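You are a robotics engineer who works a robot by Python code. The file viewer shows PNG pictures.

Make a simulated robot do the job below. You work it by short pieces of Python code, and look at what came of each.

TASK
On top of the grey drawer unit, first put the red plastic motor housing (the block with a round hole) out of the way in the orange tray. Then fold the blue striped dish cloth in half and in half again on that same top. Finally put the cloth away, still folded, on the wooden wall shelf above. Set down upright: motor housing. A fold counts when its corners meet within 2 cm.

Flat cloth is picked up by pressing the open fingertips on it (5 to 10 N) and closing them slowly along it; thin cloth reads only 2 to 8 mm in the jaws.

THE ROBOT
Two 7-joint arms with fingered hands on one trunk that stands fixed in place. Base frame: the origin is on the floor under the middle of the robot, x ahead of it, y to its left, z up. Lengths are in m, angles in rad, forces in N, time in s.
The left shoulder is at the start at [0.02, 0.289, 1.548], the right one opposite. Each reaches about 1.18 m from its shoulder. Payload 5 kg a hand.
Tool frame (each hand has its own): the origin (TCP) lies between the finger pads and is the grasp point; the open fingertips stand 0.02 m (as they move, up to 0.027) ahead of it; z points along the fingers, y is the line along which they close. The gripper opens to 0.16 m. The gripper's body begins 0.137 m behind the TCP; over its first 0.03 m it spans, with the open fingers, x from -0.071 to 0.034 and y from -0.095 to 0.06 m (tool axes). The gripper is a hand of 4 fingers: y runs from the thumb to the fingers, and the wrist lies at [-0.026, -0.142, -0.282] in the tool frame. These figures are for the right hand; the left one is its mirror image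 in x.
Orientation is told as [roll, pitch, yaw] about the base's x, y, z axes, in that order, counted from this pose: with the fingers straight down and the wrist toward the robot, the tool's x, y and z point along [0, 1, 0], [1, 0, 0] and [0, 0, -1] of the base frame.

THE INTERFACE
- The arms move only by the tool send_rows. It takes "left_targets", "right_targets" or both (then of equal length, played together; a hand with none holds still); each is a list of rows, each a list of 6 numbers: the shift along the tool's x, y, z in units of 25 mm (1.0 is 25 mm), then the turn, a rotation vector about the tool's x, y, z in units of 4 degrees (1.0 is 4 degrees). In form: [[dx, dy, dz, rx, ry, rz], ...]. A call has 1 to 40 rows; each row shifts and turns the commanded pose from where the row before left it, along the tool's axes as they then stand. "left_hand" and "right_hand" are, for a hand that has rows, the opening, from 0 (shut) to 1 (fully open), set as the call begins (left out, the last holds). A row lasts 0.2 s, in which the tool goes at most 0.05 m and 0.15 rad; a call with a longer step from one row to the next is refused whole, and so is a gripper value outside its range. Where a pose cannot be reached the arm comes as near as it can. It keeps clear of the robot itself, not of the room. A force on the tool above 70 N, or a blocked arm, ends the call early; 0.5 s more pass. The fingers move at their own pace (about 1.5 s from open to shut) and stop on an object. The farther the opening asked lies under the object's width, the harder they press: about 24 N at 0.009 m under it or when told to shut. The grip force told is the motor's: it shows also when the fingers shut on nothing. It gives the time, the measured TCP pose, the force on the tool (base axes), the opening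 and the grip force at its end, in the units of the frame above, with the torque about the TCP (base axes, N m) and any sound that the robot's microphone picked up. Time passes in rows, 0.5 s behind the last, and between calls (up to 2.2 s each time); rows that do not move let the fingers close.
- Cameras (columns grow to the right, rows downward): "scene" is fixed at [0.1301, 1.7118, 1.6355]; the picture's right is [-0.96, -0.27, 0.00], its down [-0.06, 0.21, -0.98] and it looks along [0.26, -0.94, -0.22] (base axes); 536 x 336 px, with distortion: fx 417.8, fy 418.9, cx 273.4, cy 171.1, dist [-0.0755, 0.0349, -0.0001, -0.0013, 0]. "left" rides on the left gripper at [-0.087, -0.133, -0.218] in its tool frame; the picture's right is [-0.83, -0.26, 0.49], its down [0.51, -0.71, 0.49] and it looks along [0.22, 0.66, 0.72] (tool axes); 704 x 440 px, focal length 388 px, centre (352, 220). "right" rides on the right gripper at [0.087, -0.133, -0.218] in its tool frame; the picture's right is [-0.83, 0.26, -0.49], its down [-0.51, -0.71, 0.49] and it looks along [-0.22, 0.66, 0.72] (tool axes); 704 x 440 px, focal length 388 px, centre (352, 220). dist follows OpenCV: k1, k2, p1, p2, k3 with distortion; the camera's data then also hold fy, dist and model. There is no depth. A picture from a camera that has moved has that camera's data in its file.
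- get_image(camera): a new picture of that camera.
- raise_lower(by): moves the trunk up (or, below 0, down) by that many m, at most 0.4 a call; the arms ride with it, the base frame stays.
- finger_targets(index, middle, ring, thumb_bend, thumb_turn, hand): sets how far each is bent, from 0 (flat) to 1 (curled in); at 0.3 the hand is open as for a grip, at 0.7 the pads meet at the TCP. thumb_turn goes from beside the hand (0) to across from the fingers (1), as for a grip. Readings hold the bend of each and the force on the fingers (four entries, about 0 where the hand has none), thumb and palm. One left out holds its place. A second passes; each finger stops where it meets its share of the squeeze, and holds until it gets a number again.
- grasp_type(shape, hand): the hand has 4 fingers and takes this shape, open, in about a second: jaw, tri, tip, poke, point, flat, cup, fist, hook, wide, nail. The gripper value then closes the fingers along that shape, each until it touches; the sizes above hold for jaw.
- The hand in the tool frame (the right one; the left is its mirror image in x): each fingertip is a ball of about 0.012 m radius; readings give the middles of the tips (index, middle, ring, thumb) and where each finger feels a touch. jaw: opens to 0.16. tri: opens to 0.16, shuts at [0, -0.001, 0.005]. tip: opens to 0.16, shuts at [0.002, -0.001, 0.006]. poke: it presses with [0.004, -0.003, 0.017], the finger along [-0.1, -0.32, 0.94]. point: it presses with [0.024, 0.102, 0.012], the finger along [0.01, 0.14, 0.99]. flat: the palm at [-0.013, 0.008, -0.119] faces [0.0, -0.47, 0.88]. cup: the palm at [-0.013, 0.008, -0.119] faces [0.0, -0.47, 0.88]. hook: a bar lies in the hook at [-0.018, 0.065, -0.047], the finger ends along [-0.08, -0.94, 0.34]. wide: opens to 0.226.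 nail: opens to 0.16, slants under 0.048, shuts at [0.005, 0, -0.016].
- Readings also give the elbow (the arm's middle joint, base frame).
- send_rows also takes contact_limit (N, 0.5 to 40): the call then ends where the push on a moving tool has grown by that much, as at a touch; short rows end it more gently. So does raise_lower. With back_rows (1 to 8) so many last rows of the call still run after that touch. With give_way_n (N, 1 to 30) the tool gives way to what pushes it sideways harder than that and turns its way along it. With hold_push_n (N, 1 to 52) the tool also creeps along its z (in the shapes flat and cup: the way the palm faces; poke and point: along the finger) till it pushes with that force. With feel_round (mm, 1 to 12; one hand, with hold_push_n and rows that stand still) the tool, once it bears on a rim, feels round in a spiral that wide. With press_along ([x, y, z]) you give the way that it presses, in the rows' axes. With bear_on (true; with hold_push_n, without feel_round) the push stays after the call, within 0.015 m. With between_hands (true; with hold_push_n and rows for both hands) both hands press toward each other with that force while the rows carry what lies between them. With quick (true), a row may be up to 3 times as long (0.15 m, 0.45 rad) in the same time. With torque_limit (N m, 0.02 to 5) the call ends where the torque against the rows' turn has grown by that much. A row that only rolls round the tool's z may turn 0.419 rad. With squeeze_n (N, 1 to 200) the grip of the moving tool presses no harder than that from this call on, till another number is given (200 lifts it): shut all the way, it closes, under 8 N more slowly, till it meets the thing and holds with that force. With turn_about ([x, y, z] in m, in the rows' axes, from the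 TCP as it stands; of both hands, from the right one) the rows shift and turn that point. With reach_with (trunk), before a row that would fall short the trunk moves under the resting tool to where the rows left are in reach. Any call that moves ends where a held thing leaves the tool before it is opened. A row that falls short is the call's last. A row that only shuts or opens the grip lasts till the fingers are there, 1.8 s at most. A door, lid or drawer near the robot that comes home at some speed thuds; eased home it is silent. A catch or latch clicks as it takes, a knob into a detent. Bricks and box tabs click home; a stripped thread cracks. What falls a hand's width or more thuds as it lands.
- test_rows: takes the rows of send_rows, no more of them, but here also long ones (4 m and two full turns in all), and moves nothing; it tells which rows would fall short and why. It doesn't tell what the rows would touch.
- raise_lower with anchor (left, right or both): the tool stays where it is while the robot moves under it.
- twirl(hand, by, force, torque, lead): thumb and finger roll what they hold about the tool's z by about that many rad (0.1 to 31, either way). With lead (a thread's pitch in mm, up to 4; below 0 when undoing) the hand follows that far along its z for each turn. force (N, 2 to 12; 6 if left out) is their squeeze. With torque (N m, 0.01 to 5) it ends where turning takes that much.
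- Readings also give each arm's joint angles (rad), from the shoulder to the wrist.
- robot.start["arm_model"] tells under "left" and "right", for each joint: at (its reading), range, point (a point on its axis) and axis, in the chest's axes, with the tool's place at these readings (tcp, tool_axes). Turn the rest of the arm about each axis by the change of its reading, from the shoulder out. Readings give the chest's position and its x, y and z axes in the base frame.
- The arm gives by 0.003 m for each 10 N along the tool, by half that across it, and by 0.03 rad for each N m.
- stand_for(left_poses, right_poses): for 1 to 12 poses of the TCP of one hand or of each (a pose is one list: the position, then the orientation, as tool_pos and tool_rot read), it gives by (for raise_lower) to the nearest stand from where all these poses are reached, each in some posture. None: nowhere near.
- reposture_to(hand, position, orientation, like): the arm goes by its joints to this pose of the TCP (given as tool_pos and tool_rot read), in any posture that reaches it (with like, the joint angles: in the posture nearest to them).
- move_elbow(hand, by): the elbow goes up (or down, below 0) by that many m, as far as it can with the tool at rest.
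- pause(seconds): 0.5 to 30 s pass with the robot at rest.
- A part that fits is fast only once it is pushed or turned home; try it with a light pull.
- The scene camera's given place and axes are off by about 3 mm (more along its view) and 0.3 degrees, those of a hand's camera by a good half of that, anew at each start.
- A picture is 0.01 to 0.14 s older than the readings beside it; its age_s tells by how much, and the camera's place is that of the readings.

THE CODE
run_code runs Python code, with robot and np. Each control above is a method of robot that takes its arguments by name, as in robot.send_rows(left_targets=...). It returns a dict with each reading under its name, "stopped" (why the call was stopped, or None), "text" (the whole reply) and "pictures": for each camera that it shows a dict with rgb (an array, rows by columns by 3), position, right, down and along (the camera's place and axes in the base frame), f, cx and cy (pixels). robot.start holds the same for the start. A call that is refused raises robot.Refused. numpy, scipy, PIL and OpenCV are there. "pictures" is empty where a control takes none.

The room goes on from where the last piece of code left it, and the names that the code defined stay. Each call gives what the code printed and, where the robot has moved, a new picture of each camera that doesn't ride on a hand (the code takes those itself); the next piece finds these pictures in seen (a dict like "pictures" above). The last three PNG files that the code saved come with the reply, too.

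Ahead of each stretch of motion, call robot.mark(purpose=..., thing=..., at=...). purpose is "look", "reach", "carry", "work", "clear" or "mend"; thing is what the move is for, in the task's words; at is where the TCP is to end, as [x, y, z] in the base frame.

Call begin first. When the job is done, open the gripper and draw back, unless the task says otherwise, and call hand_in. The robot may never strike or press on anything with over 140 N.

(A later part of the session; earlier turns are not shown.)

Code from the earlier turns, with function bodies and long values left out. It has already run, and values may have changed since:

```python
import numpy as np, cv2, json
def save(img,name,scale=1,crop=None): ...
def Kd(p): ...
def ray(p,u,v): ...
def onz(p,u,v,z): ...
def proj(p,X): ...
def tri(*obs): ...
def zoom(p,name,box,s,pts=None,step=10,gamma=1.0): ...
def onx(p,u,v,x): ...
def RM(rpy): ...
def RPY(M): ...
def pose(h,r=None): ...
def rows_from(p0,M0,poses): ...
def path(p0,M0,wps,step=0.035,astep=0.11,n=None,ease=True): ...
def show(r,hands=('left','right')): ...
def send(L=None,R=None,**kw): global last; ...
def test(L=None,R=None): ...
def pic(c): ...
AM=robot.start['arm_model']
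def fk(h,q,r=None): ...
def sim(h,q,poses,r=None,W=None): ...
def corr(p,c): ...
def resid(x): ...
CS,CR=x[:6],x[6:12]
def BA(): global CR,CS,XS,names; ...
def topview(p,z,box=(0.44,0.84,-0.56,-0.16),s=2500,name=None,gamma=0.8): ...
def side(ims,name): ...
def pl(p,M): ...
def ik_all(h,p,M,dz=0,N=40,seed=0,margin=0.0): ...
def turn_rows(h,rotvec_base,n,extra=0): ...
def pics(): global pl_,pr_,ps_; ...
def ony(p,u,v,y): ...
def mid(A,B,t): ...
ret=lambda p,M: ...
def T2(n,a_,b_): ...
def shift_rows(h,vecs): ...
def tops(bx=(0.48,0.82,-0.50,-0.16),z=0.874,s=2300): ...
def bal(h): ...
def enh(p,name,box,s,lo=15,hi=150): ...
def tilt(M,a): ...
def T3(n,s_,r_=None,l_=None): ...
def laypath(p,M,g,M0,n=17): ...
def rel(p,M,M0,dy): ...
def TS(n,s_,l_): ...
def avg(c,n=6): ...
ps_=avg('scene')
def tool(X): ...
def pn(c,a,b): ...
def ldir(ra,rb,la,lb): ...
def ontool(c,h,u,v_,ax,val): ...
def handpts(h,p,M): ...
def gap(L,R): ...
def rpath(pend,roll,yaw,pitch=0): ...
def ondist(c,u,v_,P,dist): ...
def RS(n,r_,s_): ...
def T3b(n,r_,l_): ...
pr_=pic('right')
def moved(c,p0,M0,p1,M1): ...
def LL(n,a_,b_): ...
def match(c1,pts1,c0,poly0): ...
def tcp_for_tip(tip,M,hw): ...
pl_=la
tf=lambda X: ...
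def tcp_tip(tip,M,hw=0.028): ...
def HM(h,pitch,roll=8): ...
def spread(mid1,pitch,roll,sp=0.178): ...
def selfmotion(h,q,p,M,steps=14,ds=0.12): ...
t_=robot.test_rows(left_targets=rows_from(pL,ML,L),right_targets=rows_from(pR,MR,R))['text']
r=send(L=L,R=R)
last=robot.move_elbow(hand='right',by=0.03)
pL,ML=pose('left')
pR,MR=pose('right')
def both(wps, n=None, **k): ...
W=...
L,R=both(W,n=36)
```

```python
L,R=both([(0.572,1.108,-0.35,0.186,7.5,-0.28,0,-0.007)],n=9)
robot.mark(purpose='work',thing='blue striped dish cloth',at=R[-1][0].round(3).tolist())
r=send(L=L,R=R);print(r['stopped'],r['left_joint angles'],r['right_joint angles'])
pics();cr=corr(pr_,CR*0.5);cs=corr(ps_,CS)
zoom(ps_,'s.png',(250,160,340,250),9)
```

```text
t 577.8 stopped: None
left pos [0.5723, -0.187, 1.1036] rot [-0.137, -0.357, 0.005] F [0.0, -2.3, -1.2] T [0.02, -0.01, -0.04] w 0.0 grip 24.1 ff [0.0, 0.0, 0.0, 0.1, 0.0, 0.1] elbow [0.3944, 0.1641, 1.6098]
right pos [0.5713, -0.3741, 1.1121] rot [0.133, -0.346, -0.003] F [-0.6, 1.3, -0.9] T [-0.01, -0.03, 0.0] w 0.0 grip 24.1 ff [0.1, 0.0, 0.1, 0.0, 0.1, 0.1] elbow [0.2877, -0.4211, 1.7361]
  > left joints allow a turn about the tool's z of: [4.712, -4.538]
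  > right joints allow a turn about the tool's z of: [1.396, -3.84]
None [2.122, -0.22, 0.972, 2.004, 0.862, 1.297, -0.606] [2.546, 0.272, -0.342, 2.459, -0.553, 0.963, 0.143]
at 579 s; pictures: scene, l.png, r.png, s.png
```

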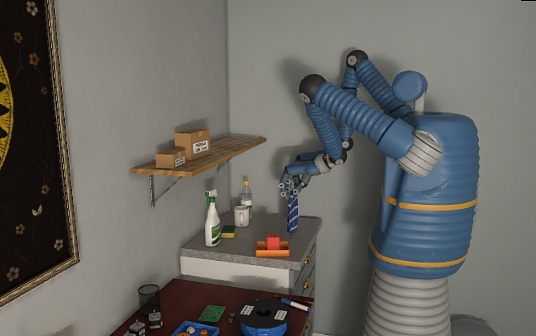

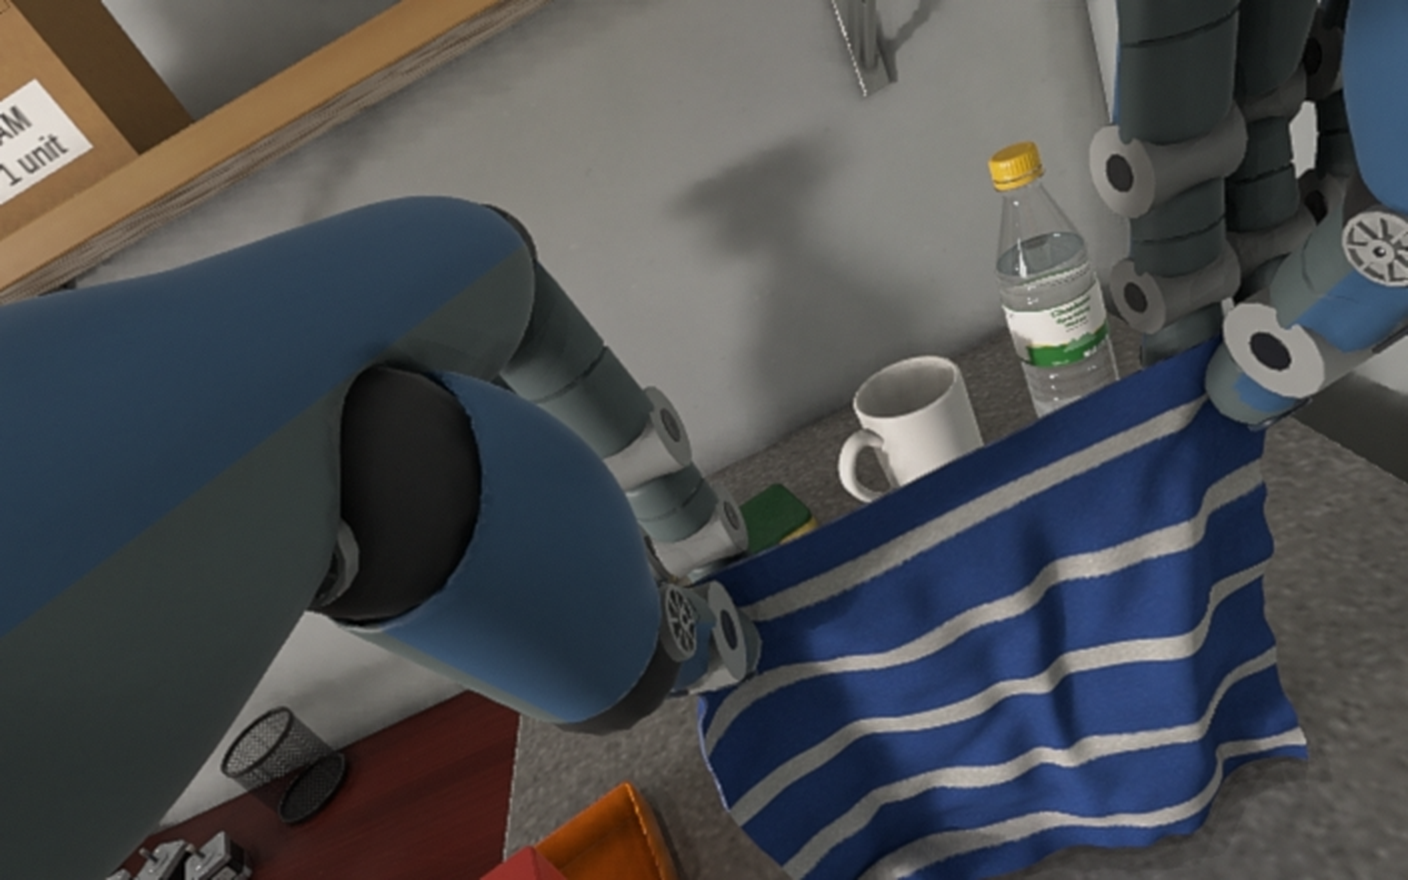

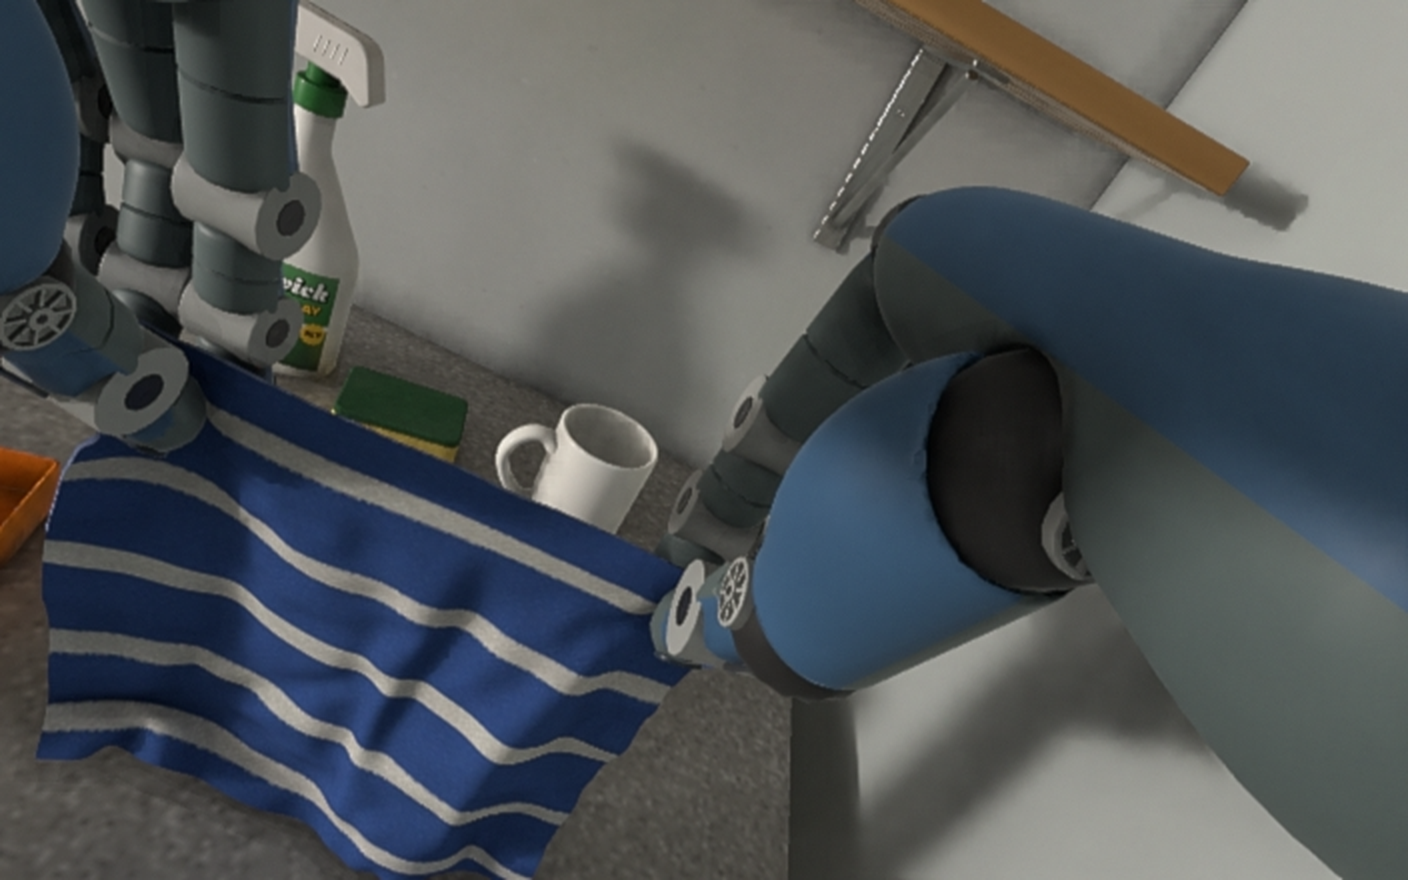

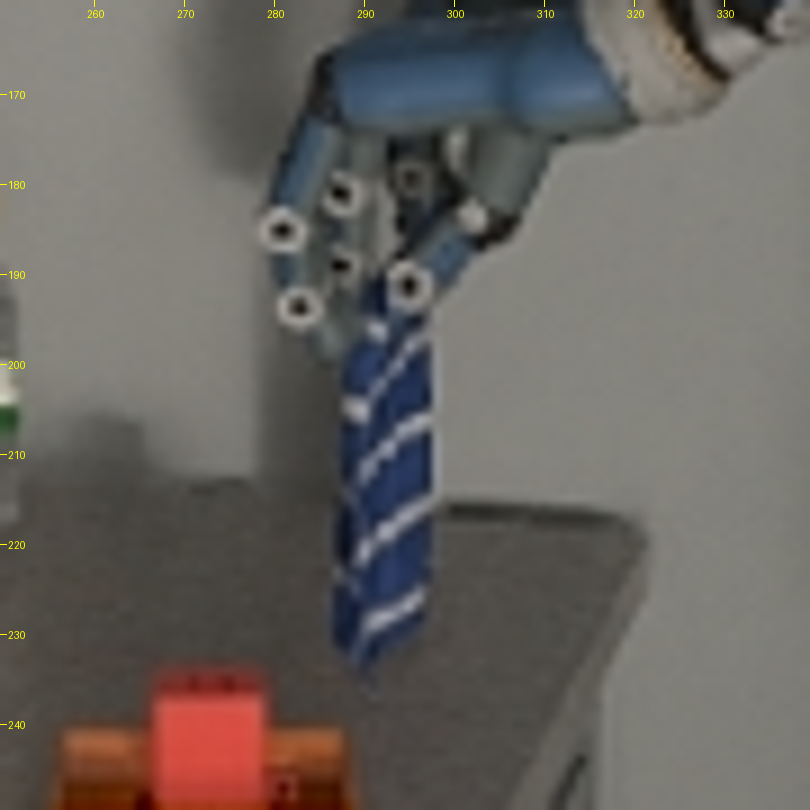

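```python
W=[(0.588,1.101,-0.35,0.185,7.5,-0.28,0,-0.007),(0.62,1.074,-0.35,0.185,7.5,-0.28,0,-0.007),(0.678,1.02,-0.35,0.185,7.5,-0.28,0,-0.007),(0.732,0.972,-0.35,0.185,7.5,-0.28,0,-0.007)]
L,R=both(W,n=17)
t_=robot.test_rows(left_targets=rows_from(*pose('left'),L),right_targets=rows_from(*pose('right'),R))['text'];print(t_[:60]);assert 'every row is in reach' in t_
robot.mark(purpose='work',thing='blue striped dish cloth',at=R[-1][0].round(3).tolist())
r=send(L=L,R=R);print(r['stopped'],r['left_joint angles'],r['right_joint angles'])
pics();cr=corr(pr_,CR*0.5);cs=corr(ps_,CS)
zoom(ps_,'s.png',(230,170,330,260),9)
```

```text
every row is in reach
left fingertips at the last pose, as n
t 586.3 stopped: None
left pos [0.7321, -0.1878, 0.9686] rot [-0.125, -0.35, -0.011] F [0.0, -0.9, -0.5] T [-0.03, 0.01, 0.01] w 0.0 grip 24.0 ff [0.0, 0.1, 0.1, 0.1, 0.0, 0.1] elbow [0.4476, 0.1706, 1.477]
right pos [0.732, -0.3741, 0.9737] rot [0.127, -0.351, 0.0] F [-0.9, 1.0, 0.1] T [0.0, 0.0, -0.04] w 0.0 grip 23.7 ff [0.1, 0.0, 0.0, 0.0, 0.0, 0.1] elbow [0.4066, -0.4113, 1.5959]
  > left joints allow a turn about the tool's z of: [2.618, -1.396]
  > right joints allow a turn about the tool's z of: [1.396, -4.189]
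None [1.796, -0.211, 0.782, 1.548, 0.648, 1.061, -0.757] [2.117, 0.262, -0.145, 1.958, -0.452, 0.88, 0.199]
at 588 s; pictures: scene, l.png, r.png, s.png
```

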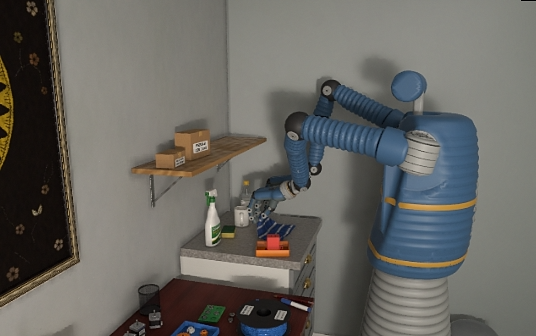

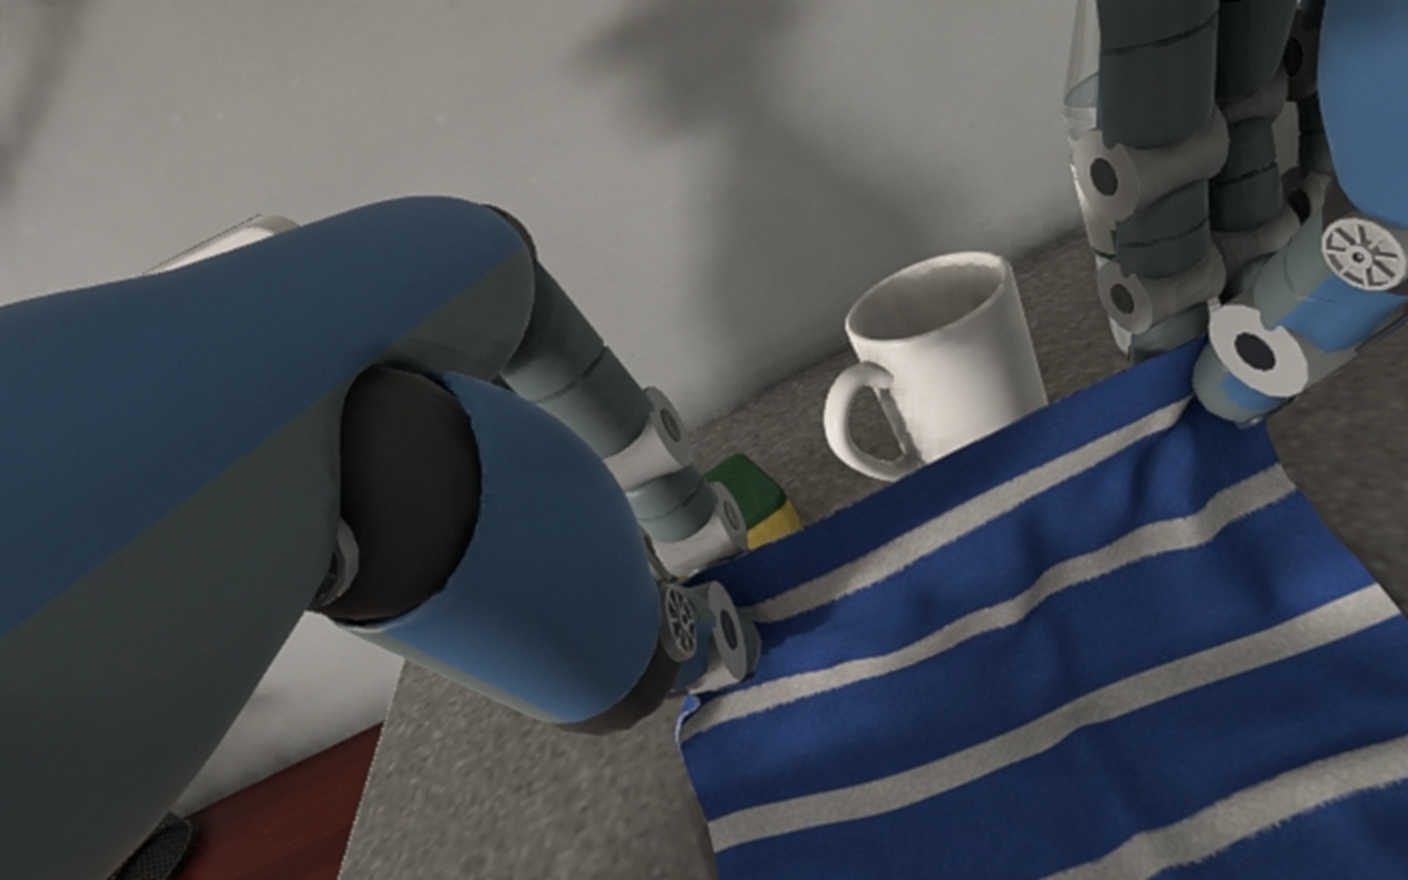

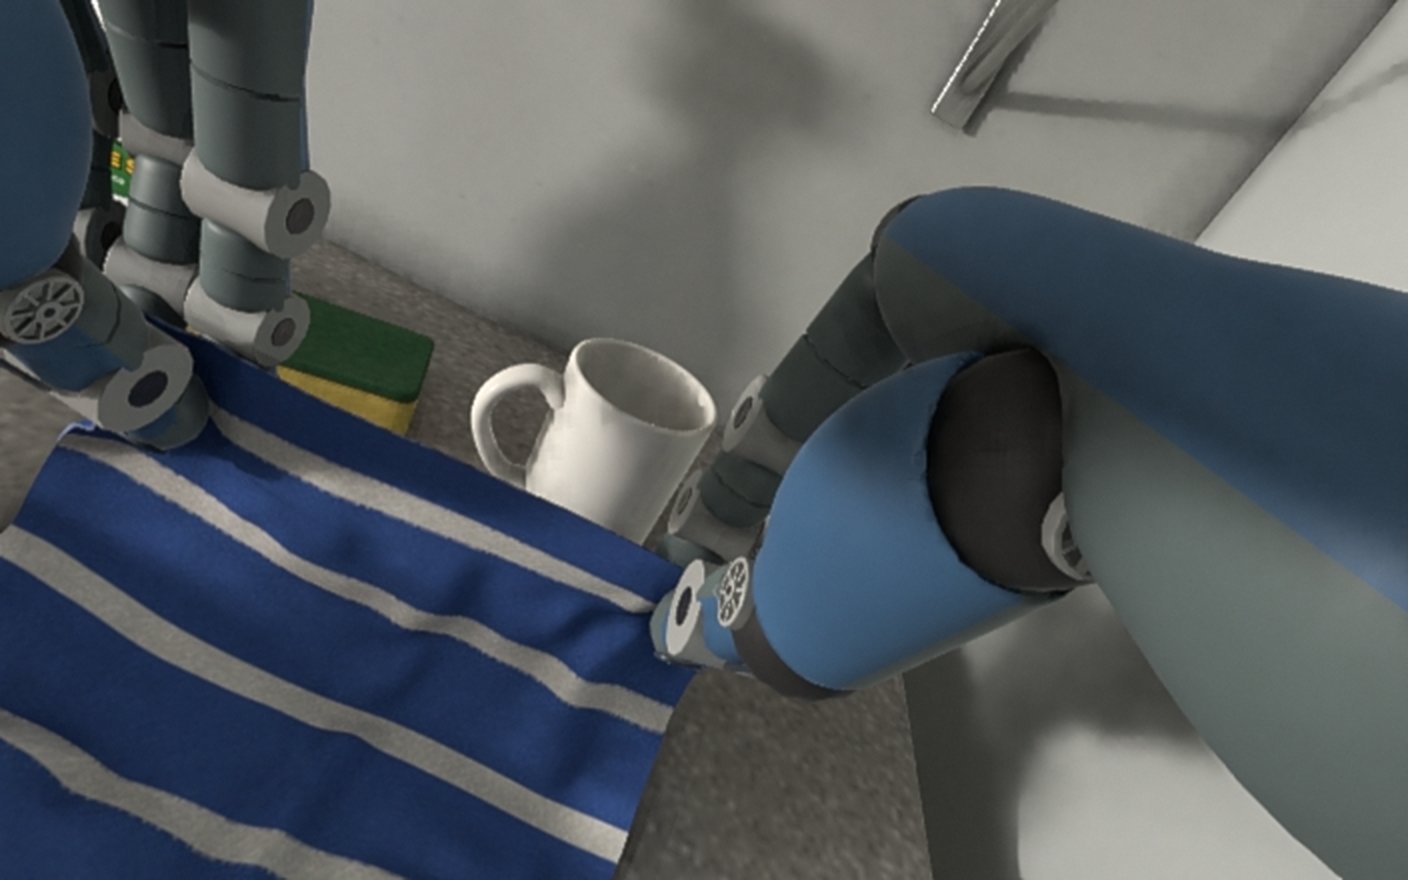

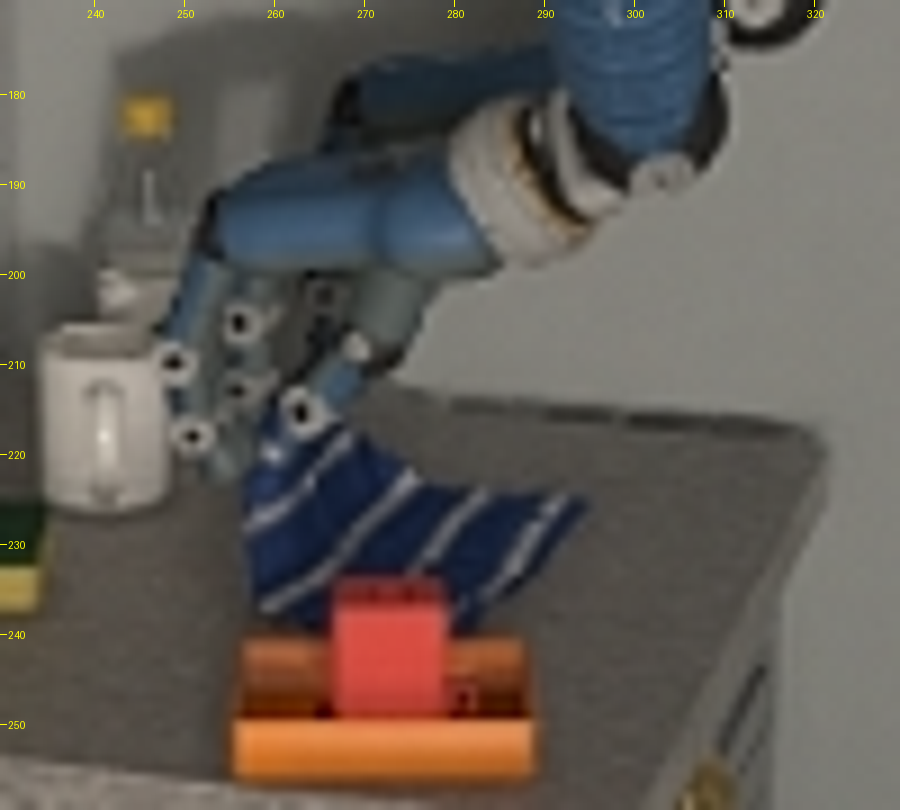

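```python
ZT=0.8735
print('scene C3',onz(cs,295,225.3,ZT),'s5',onz(cs,292,225,ZT),onz(cs,284,236,ZT),'s4',onz(cs,283.5,224,ZT),onz(cs,276,233,ZT))
tops(bx=(0.54,0.78,-0.44,-0.12),z=ZT)
```

```text
scene C3 [ 0.5869 -0.3826  0.8735] s5 [ 0.6036 -0.3829  0.8735] [ 0.6055 -0.2124  0.8735] s4 [ 0.6518 -0.3861  0.8735] [ 0.6553 -0.2424  0.8735]
at 588 s; pictures: t.png
```

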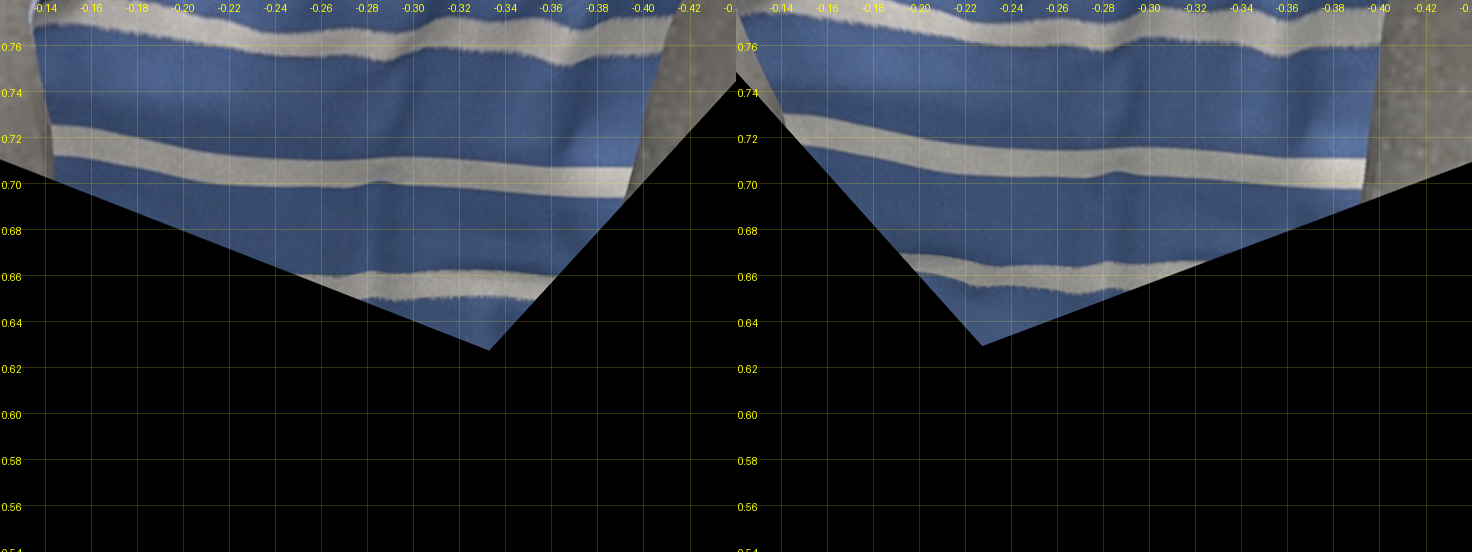

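```python
W=[(0.705,0.969,-0.39,0.185,7.5,-0.279,0.003,-0.006),(0.672,0.958,-0.45,0.185,7.5,-0.278,0.008,-0.005),(0.648,0.94,-0.5,0.185,7.5,-0.277,0.012,-0.004)]
L,R=both(W,n=11)
t_=robot.test_rows(left_targets=rows_from(*pose('left'),L),right_targets=rows_from(*pose('right'),R))['text'];print(t_[:60]);assert 'every row is in reach' in t_
robot.mark(purpose='work',thing='blue striped dish cloth',at=R[-1][0].round(3).tolist())
r=send(L=L,R=R);print(r['stopped'],r['left_joint angles'],r['right_joint angles'])
pics();cr=corr(pr_,CR*0.5);cs=corr(ps_,CS)
tops(bx=(0.54,0.78,-0.44,-0.12),z=ZT)
```

```text
every row is in reach
left fingertips at the last pose, as n
t 593.6 stopped: None
left pos [0.6523, -0.1848, 0.9376] rot [-0.131, -0.499, -0.001] F [-0.6, -0.5, 1.2] T [0.02, 0.0, -0.01] w 0.0 grip 24.5 ff [0.2, 0.1, 0.0, 0.0, 0.0, 0.0] elbow [0.4517, 0.169, 1.406]
right pos [0.6413, -0.3695, 0.9431] rot [0.136, -0.499, -0.006] F [0.1, 0.6, 0.0] T [-0.02, -0.03, 0.01] w 0.0 grip 24.1 ff [0.0, 0.1, 0.0, 0.1, 0.0, 0.0] elbow [0.4219, -0.44, 1.5369]
  > left joints allow a turn about the tool's z of: [4.712, -5.236]
  > right joints allow a turn about the tool's z of: [6.283, -4.014]
None [1.635, -0.216, 0.808, 1.702, 0.408, 1.435, -0.651] [1.969, 0.332, -0.148, 2.142, -0.449, 1.339, 0.044]
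at 595 s; pictures: scene, l.png, r.png, t.png
```

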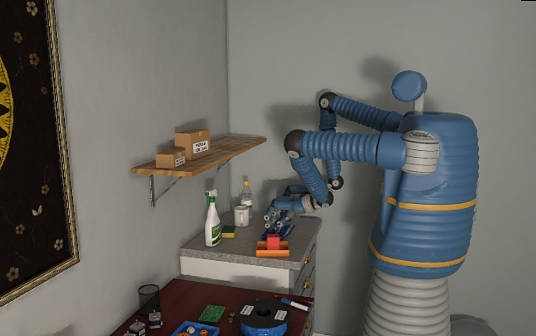

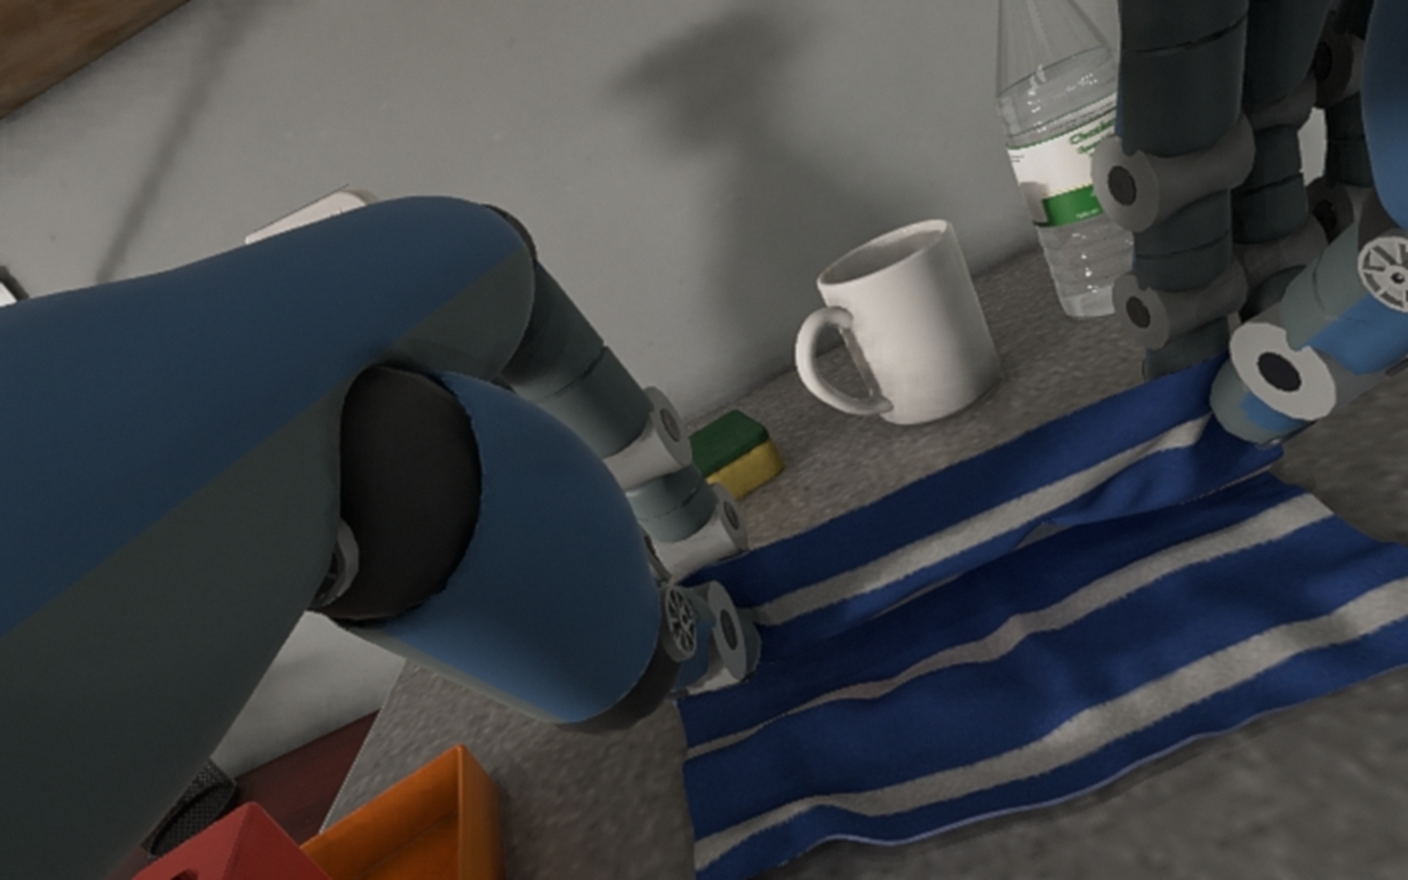

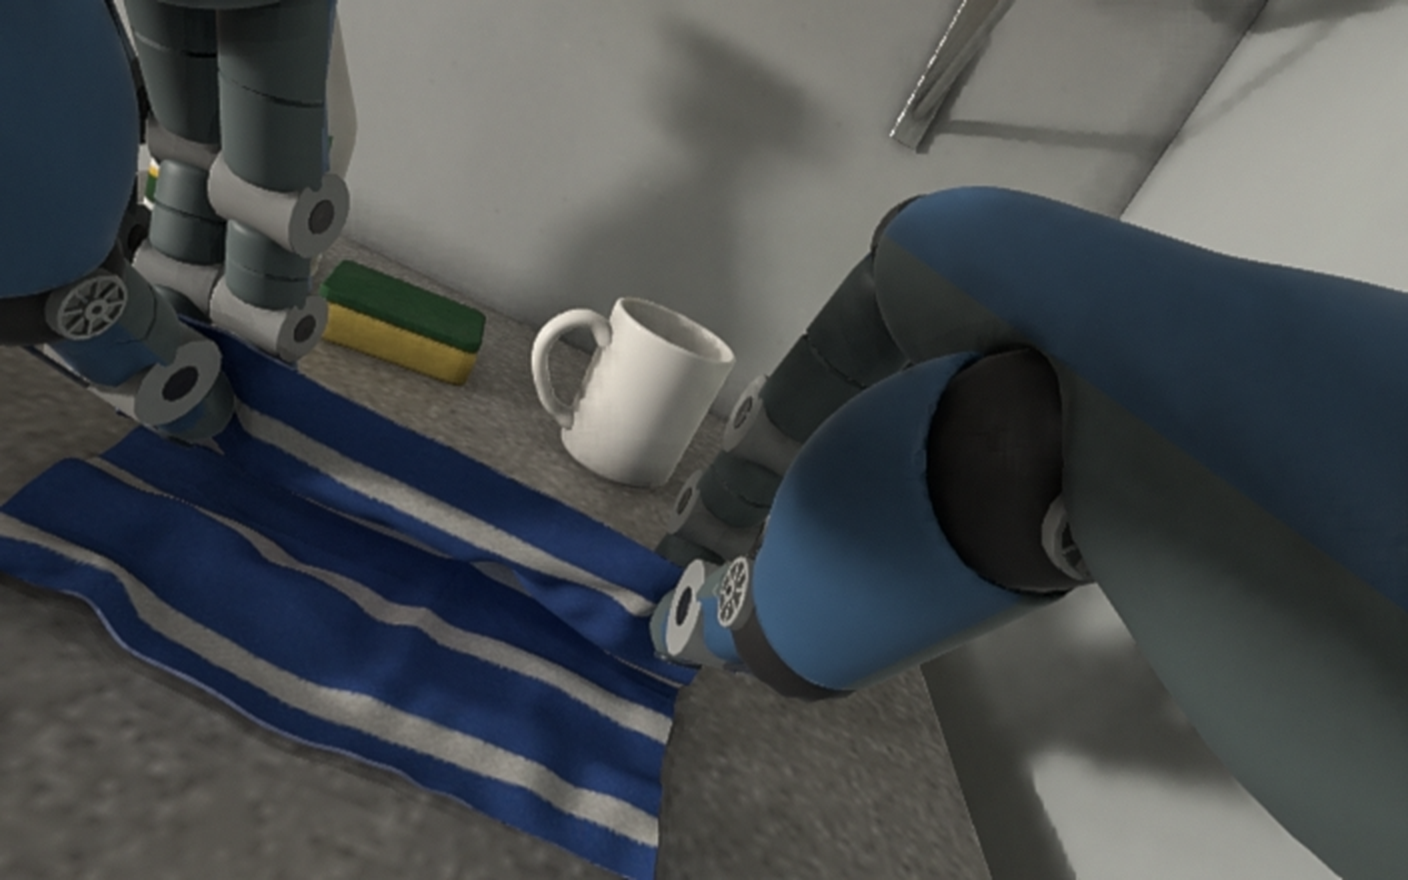

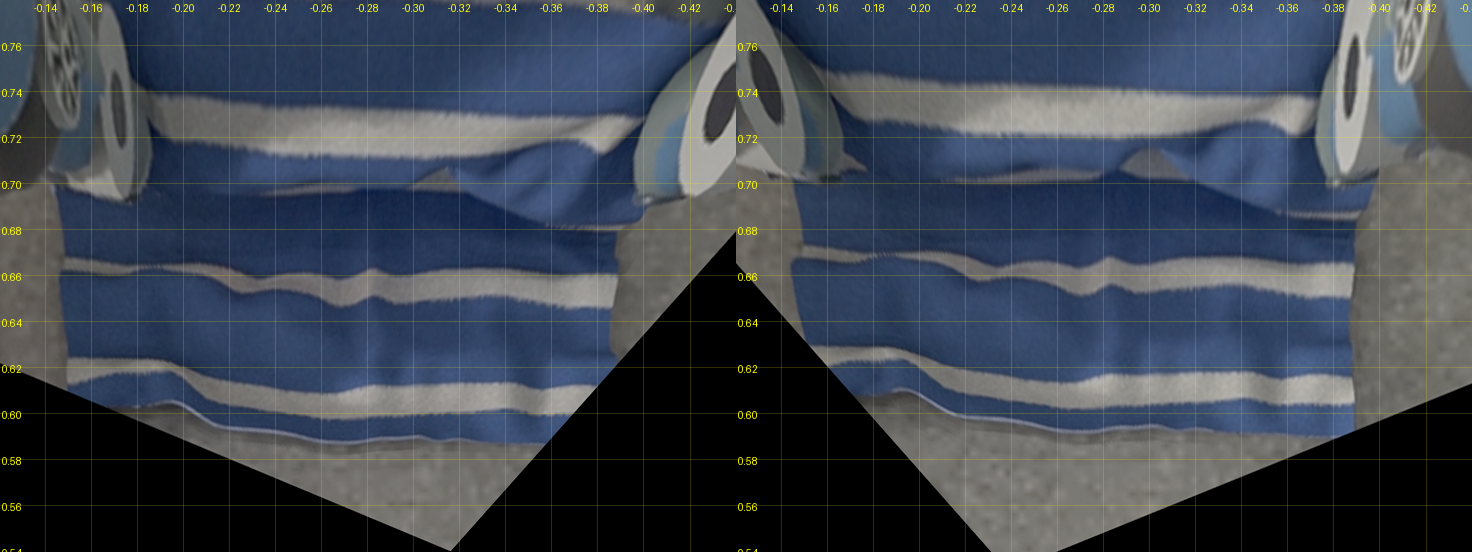

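```python
pL,ML=pose('left');pR,MR=pose('right')
zoom(pr_,'a.png',(270,240,400,360),8,gamma=0.5,step=5);zoom(pl_,'b.png',(310,240,440,360),8,gamma=0.5,step=5)
for y in (-0.004,0,0.004):
    print(y,'R edge',ontool(pr_,'right',335,283,1,y),ontool(pr_,'right',300,263,1,y),'s1',ontool(pr_,'right',322,304,1,y),'| L edge',ontool(pl_,'left',372,277,1,y),ontool(pl_,'left',410,261,1,y),'s1',ontool(pl_,'left',380,309,1,y))
sa=avg('scene',5);zoom(sa,'s.png',(240,185,320,250),12,gamma=0.55,step=5)
```

```text
-0.004 R edge [ 0.023  -0.004  -0.0204] [ 0.0483 -0.004  -0.0209] s1 [ 0.0169 -0.004   0.0103] | L edge [-0.0292 -0.004  -0.0216] [-0.0539 -0.004  -0.0164] s1 [-0.0144 -0.004   0.0184]
0 R edge [ 0.021   0.     -0.0142] [ 0.0471  0.     -0.0146] s1 [0.0147 0.     0.0176] | L edge [-0.0273  0.     -0.0155] [-0.0528  0.     -0.0101] s1 [-0.0121  0.      0.0257]
0.004 R edge [ 0.019   0.004  -0.0079] [ 0.0459  0.004  -0.0084] s1 [0.0125 0.004  0.0248] | L edge [-0.0255  0.004  -0.0094] [-0.0517  0.004  -0.0039] s1 [-0.0098  0.004   0.0331]
at 600 s; pictures: a.png, b.png, s.png
```

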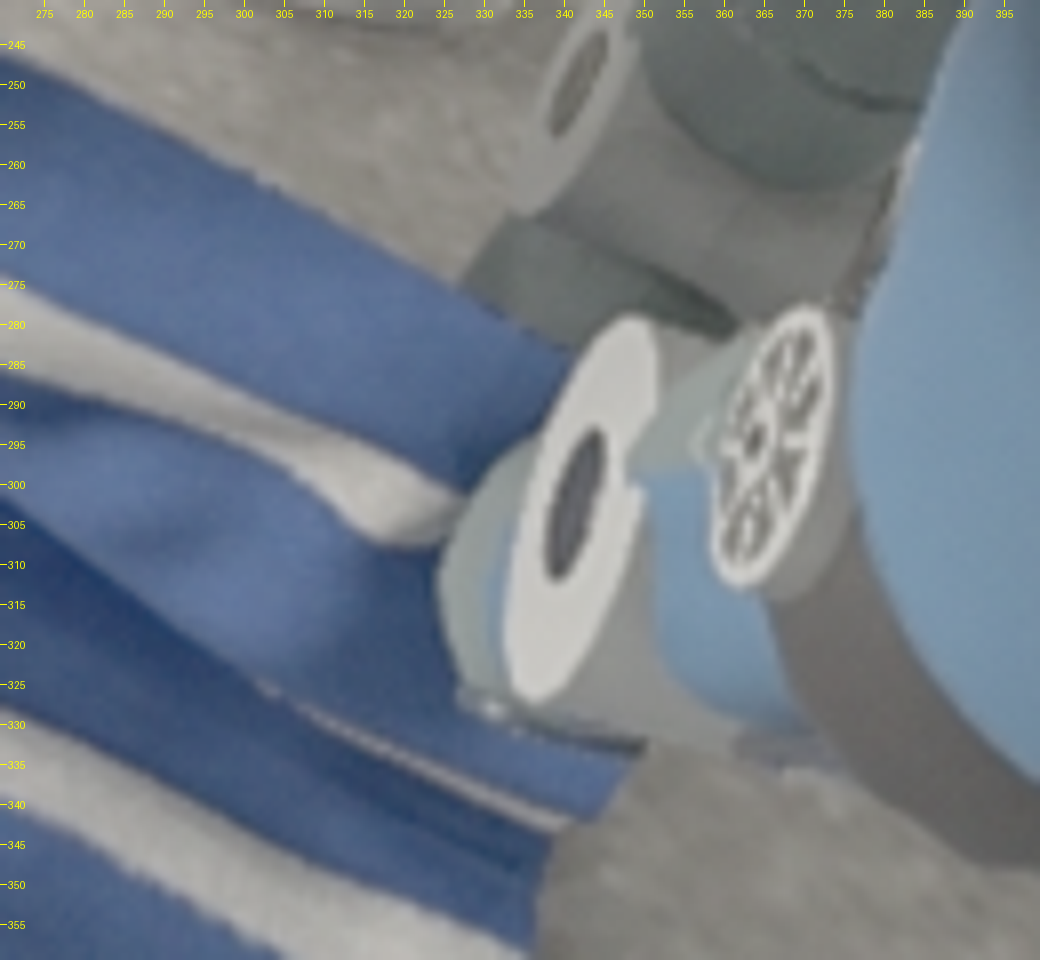

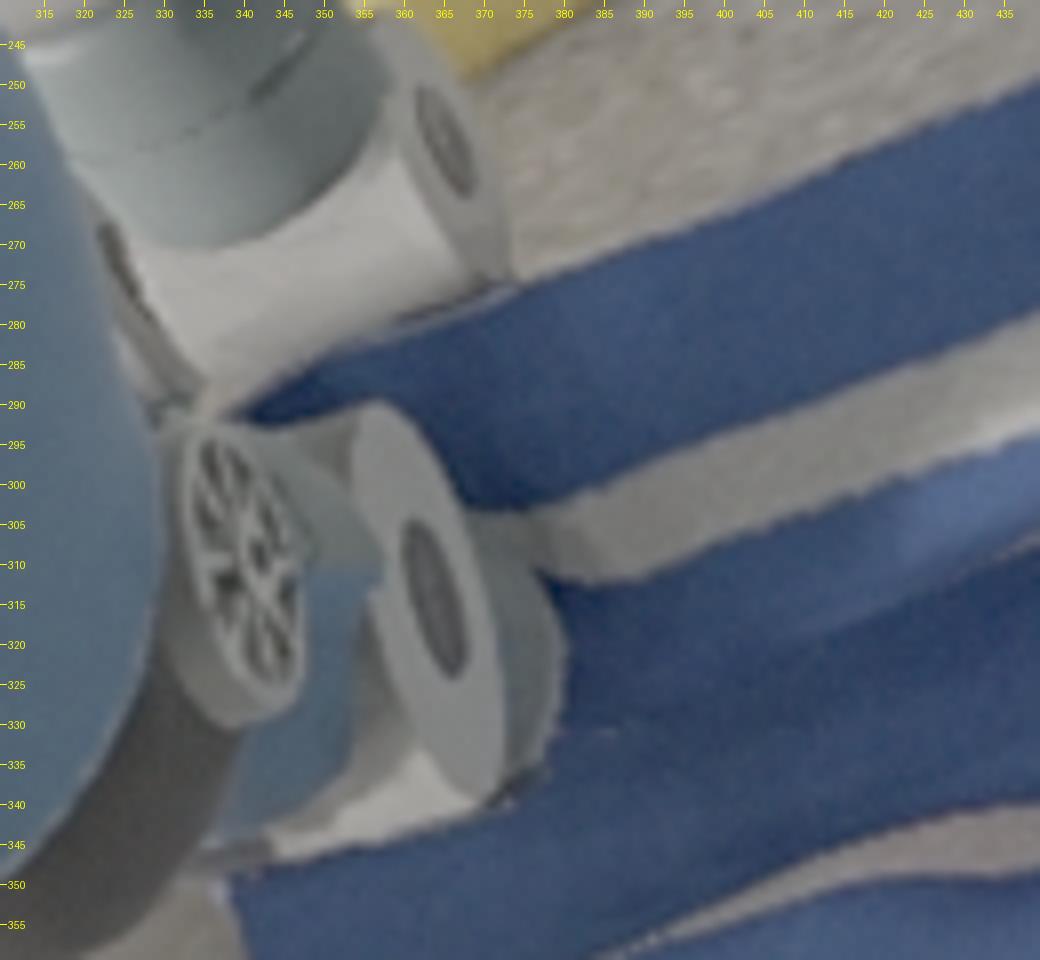

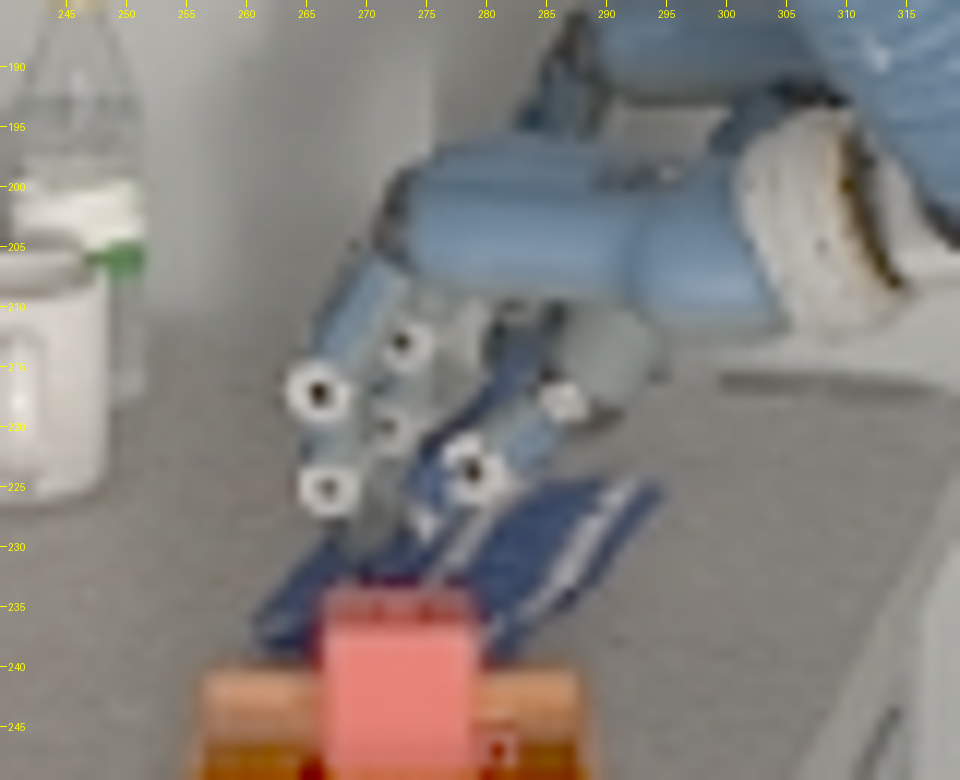

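```python
W=[(0.633,0.923,-0.62,0.185,7.5,-0.279,0.014,-0.002),(0.619,0.906,-0.72,0.185,7.5,-0.28,0.016,0.0)]
L,R=both(W,n=8)
t_=robot.test_rows(left_targets=rows_from(*pose('left'),L),right_targets=rows_from(*pose('right'),R))['text'];print(t_[:400]);assert 'every row is in reach' in t_
print(min(gap(L,R)),sim('right',last['right_joint angles'],R)[-1],sim('left',last['left_joint angles'],L)[-1])
robot.mark(purpose='work',thing='blue striped dish cloth',at=R[-1][0].round(3).tolist())
r=send(L=L,R=R);print(r['stopped'],r['left_joint angles'],r['right_joint angles'])
pics();cr=corr(pr_,CR*0.5);cs=corr(ps_,CS)
sa=avg('scene',4);zoom(sa,'s.png',(240,185,320,250),12,gamma=0.55,step=5)
```

```text
every row is in reach
left fingertips at the last pose, as now bent (base frame): [[0.64, -0.201, 0.908], [0.637, -0.169, 0.902], [0.636, -0.141, 0.904], [0.624, -0.189, 0.895]]
right fingertips at the last pose, as now bent (base frame): [[0.625, -0.361, 0.908], [0.622, -0.39, 0.903], [0.62, -0.42, 0.905], [0.609, -0.371, 0.896]]
0.036 (array([ 1.692 ,  0.396 , -0.0852,  2.0421, -0.511 ,  1.7034, -0.043 ]), array([ 0.4315, -0.4663,  1.418 ])) (array([ 1.4834, -0.3317,  0.6609,  1.6085,  0.2484,  1.6555, -0.5406]), array([0.4308, 0.1214, 1.3397]))
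t 604.8 stopped: None
left pos [0.6303, -0.1875, 0.9048] rot [-0.131, -0.727, 0.006] F [-0.6, 0.5, 0.0] T [0.01, -0.01, 0.03] w 0.0 grip 23.8 ff [0.0, 0.1, 0.0, 0.0, 0.1, 0.0] elbow [0.4393, 0.1577, 1.3048]
right pos [0.6118, -0.3719, 0.9057] rot [0.126, -0.721, 0.005] F [-0.2, 0.7, 0.5] T [-0.02, 0.0, -0.03] w 0.0 grip 24.2 ff [0.1, 0.0, 0.0, 0.1, 0.1, 0.0] elbow [0.432, -0.462, 1.4188]
  > left joints allow a turn about the tool's z of: [5.061, -3.665]
  > right joints allow a turn about the tool's z of: [4.887, -3.665]
None [1.405, -0.243, 0.766, 1.627, 0.119, 1.71, -0.668] [1.703, 0.396, -0.091, 2.072, -0.513, 1.724, -0.059]
at 610 s; pictures: scene, l.png, r.png, s.png
```

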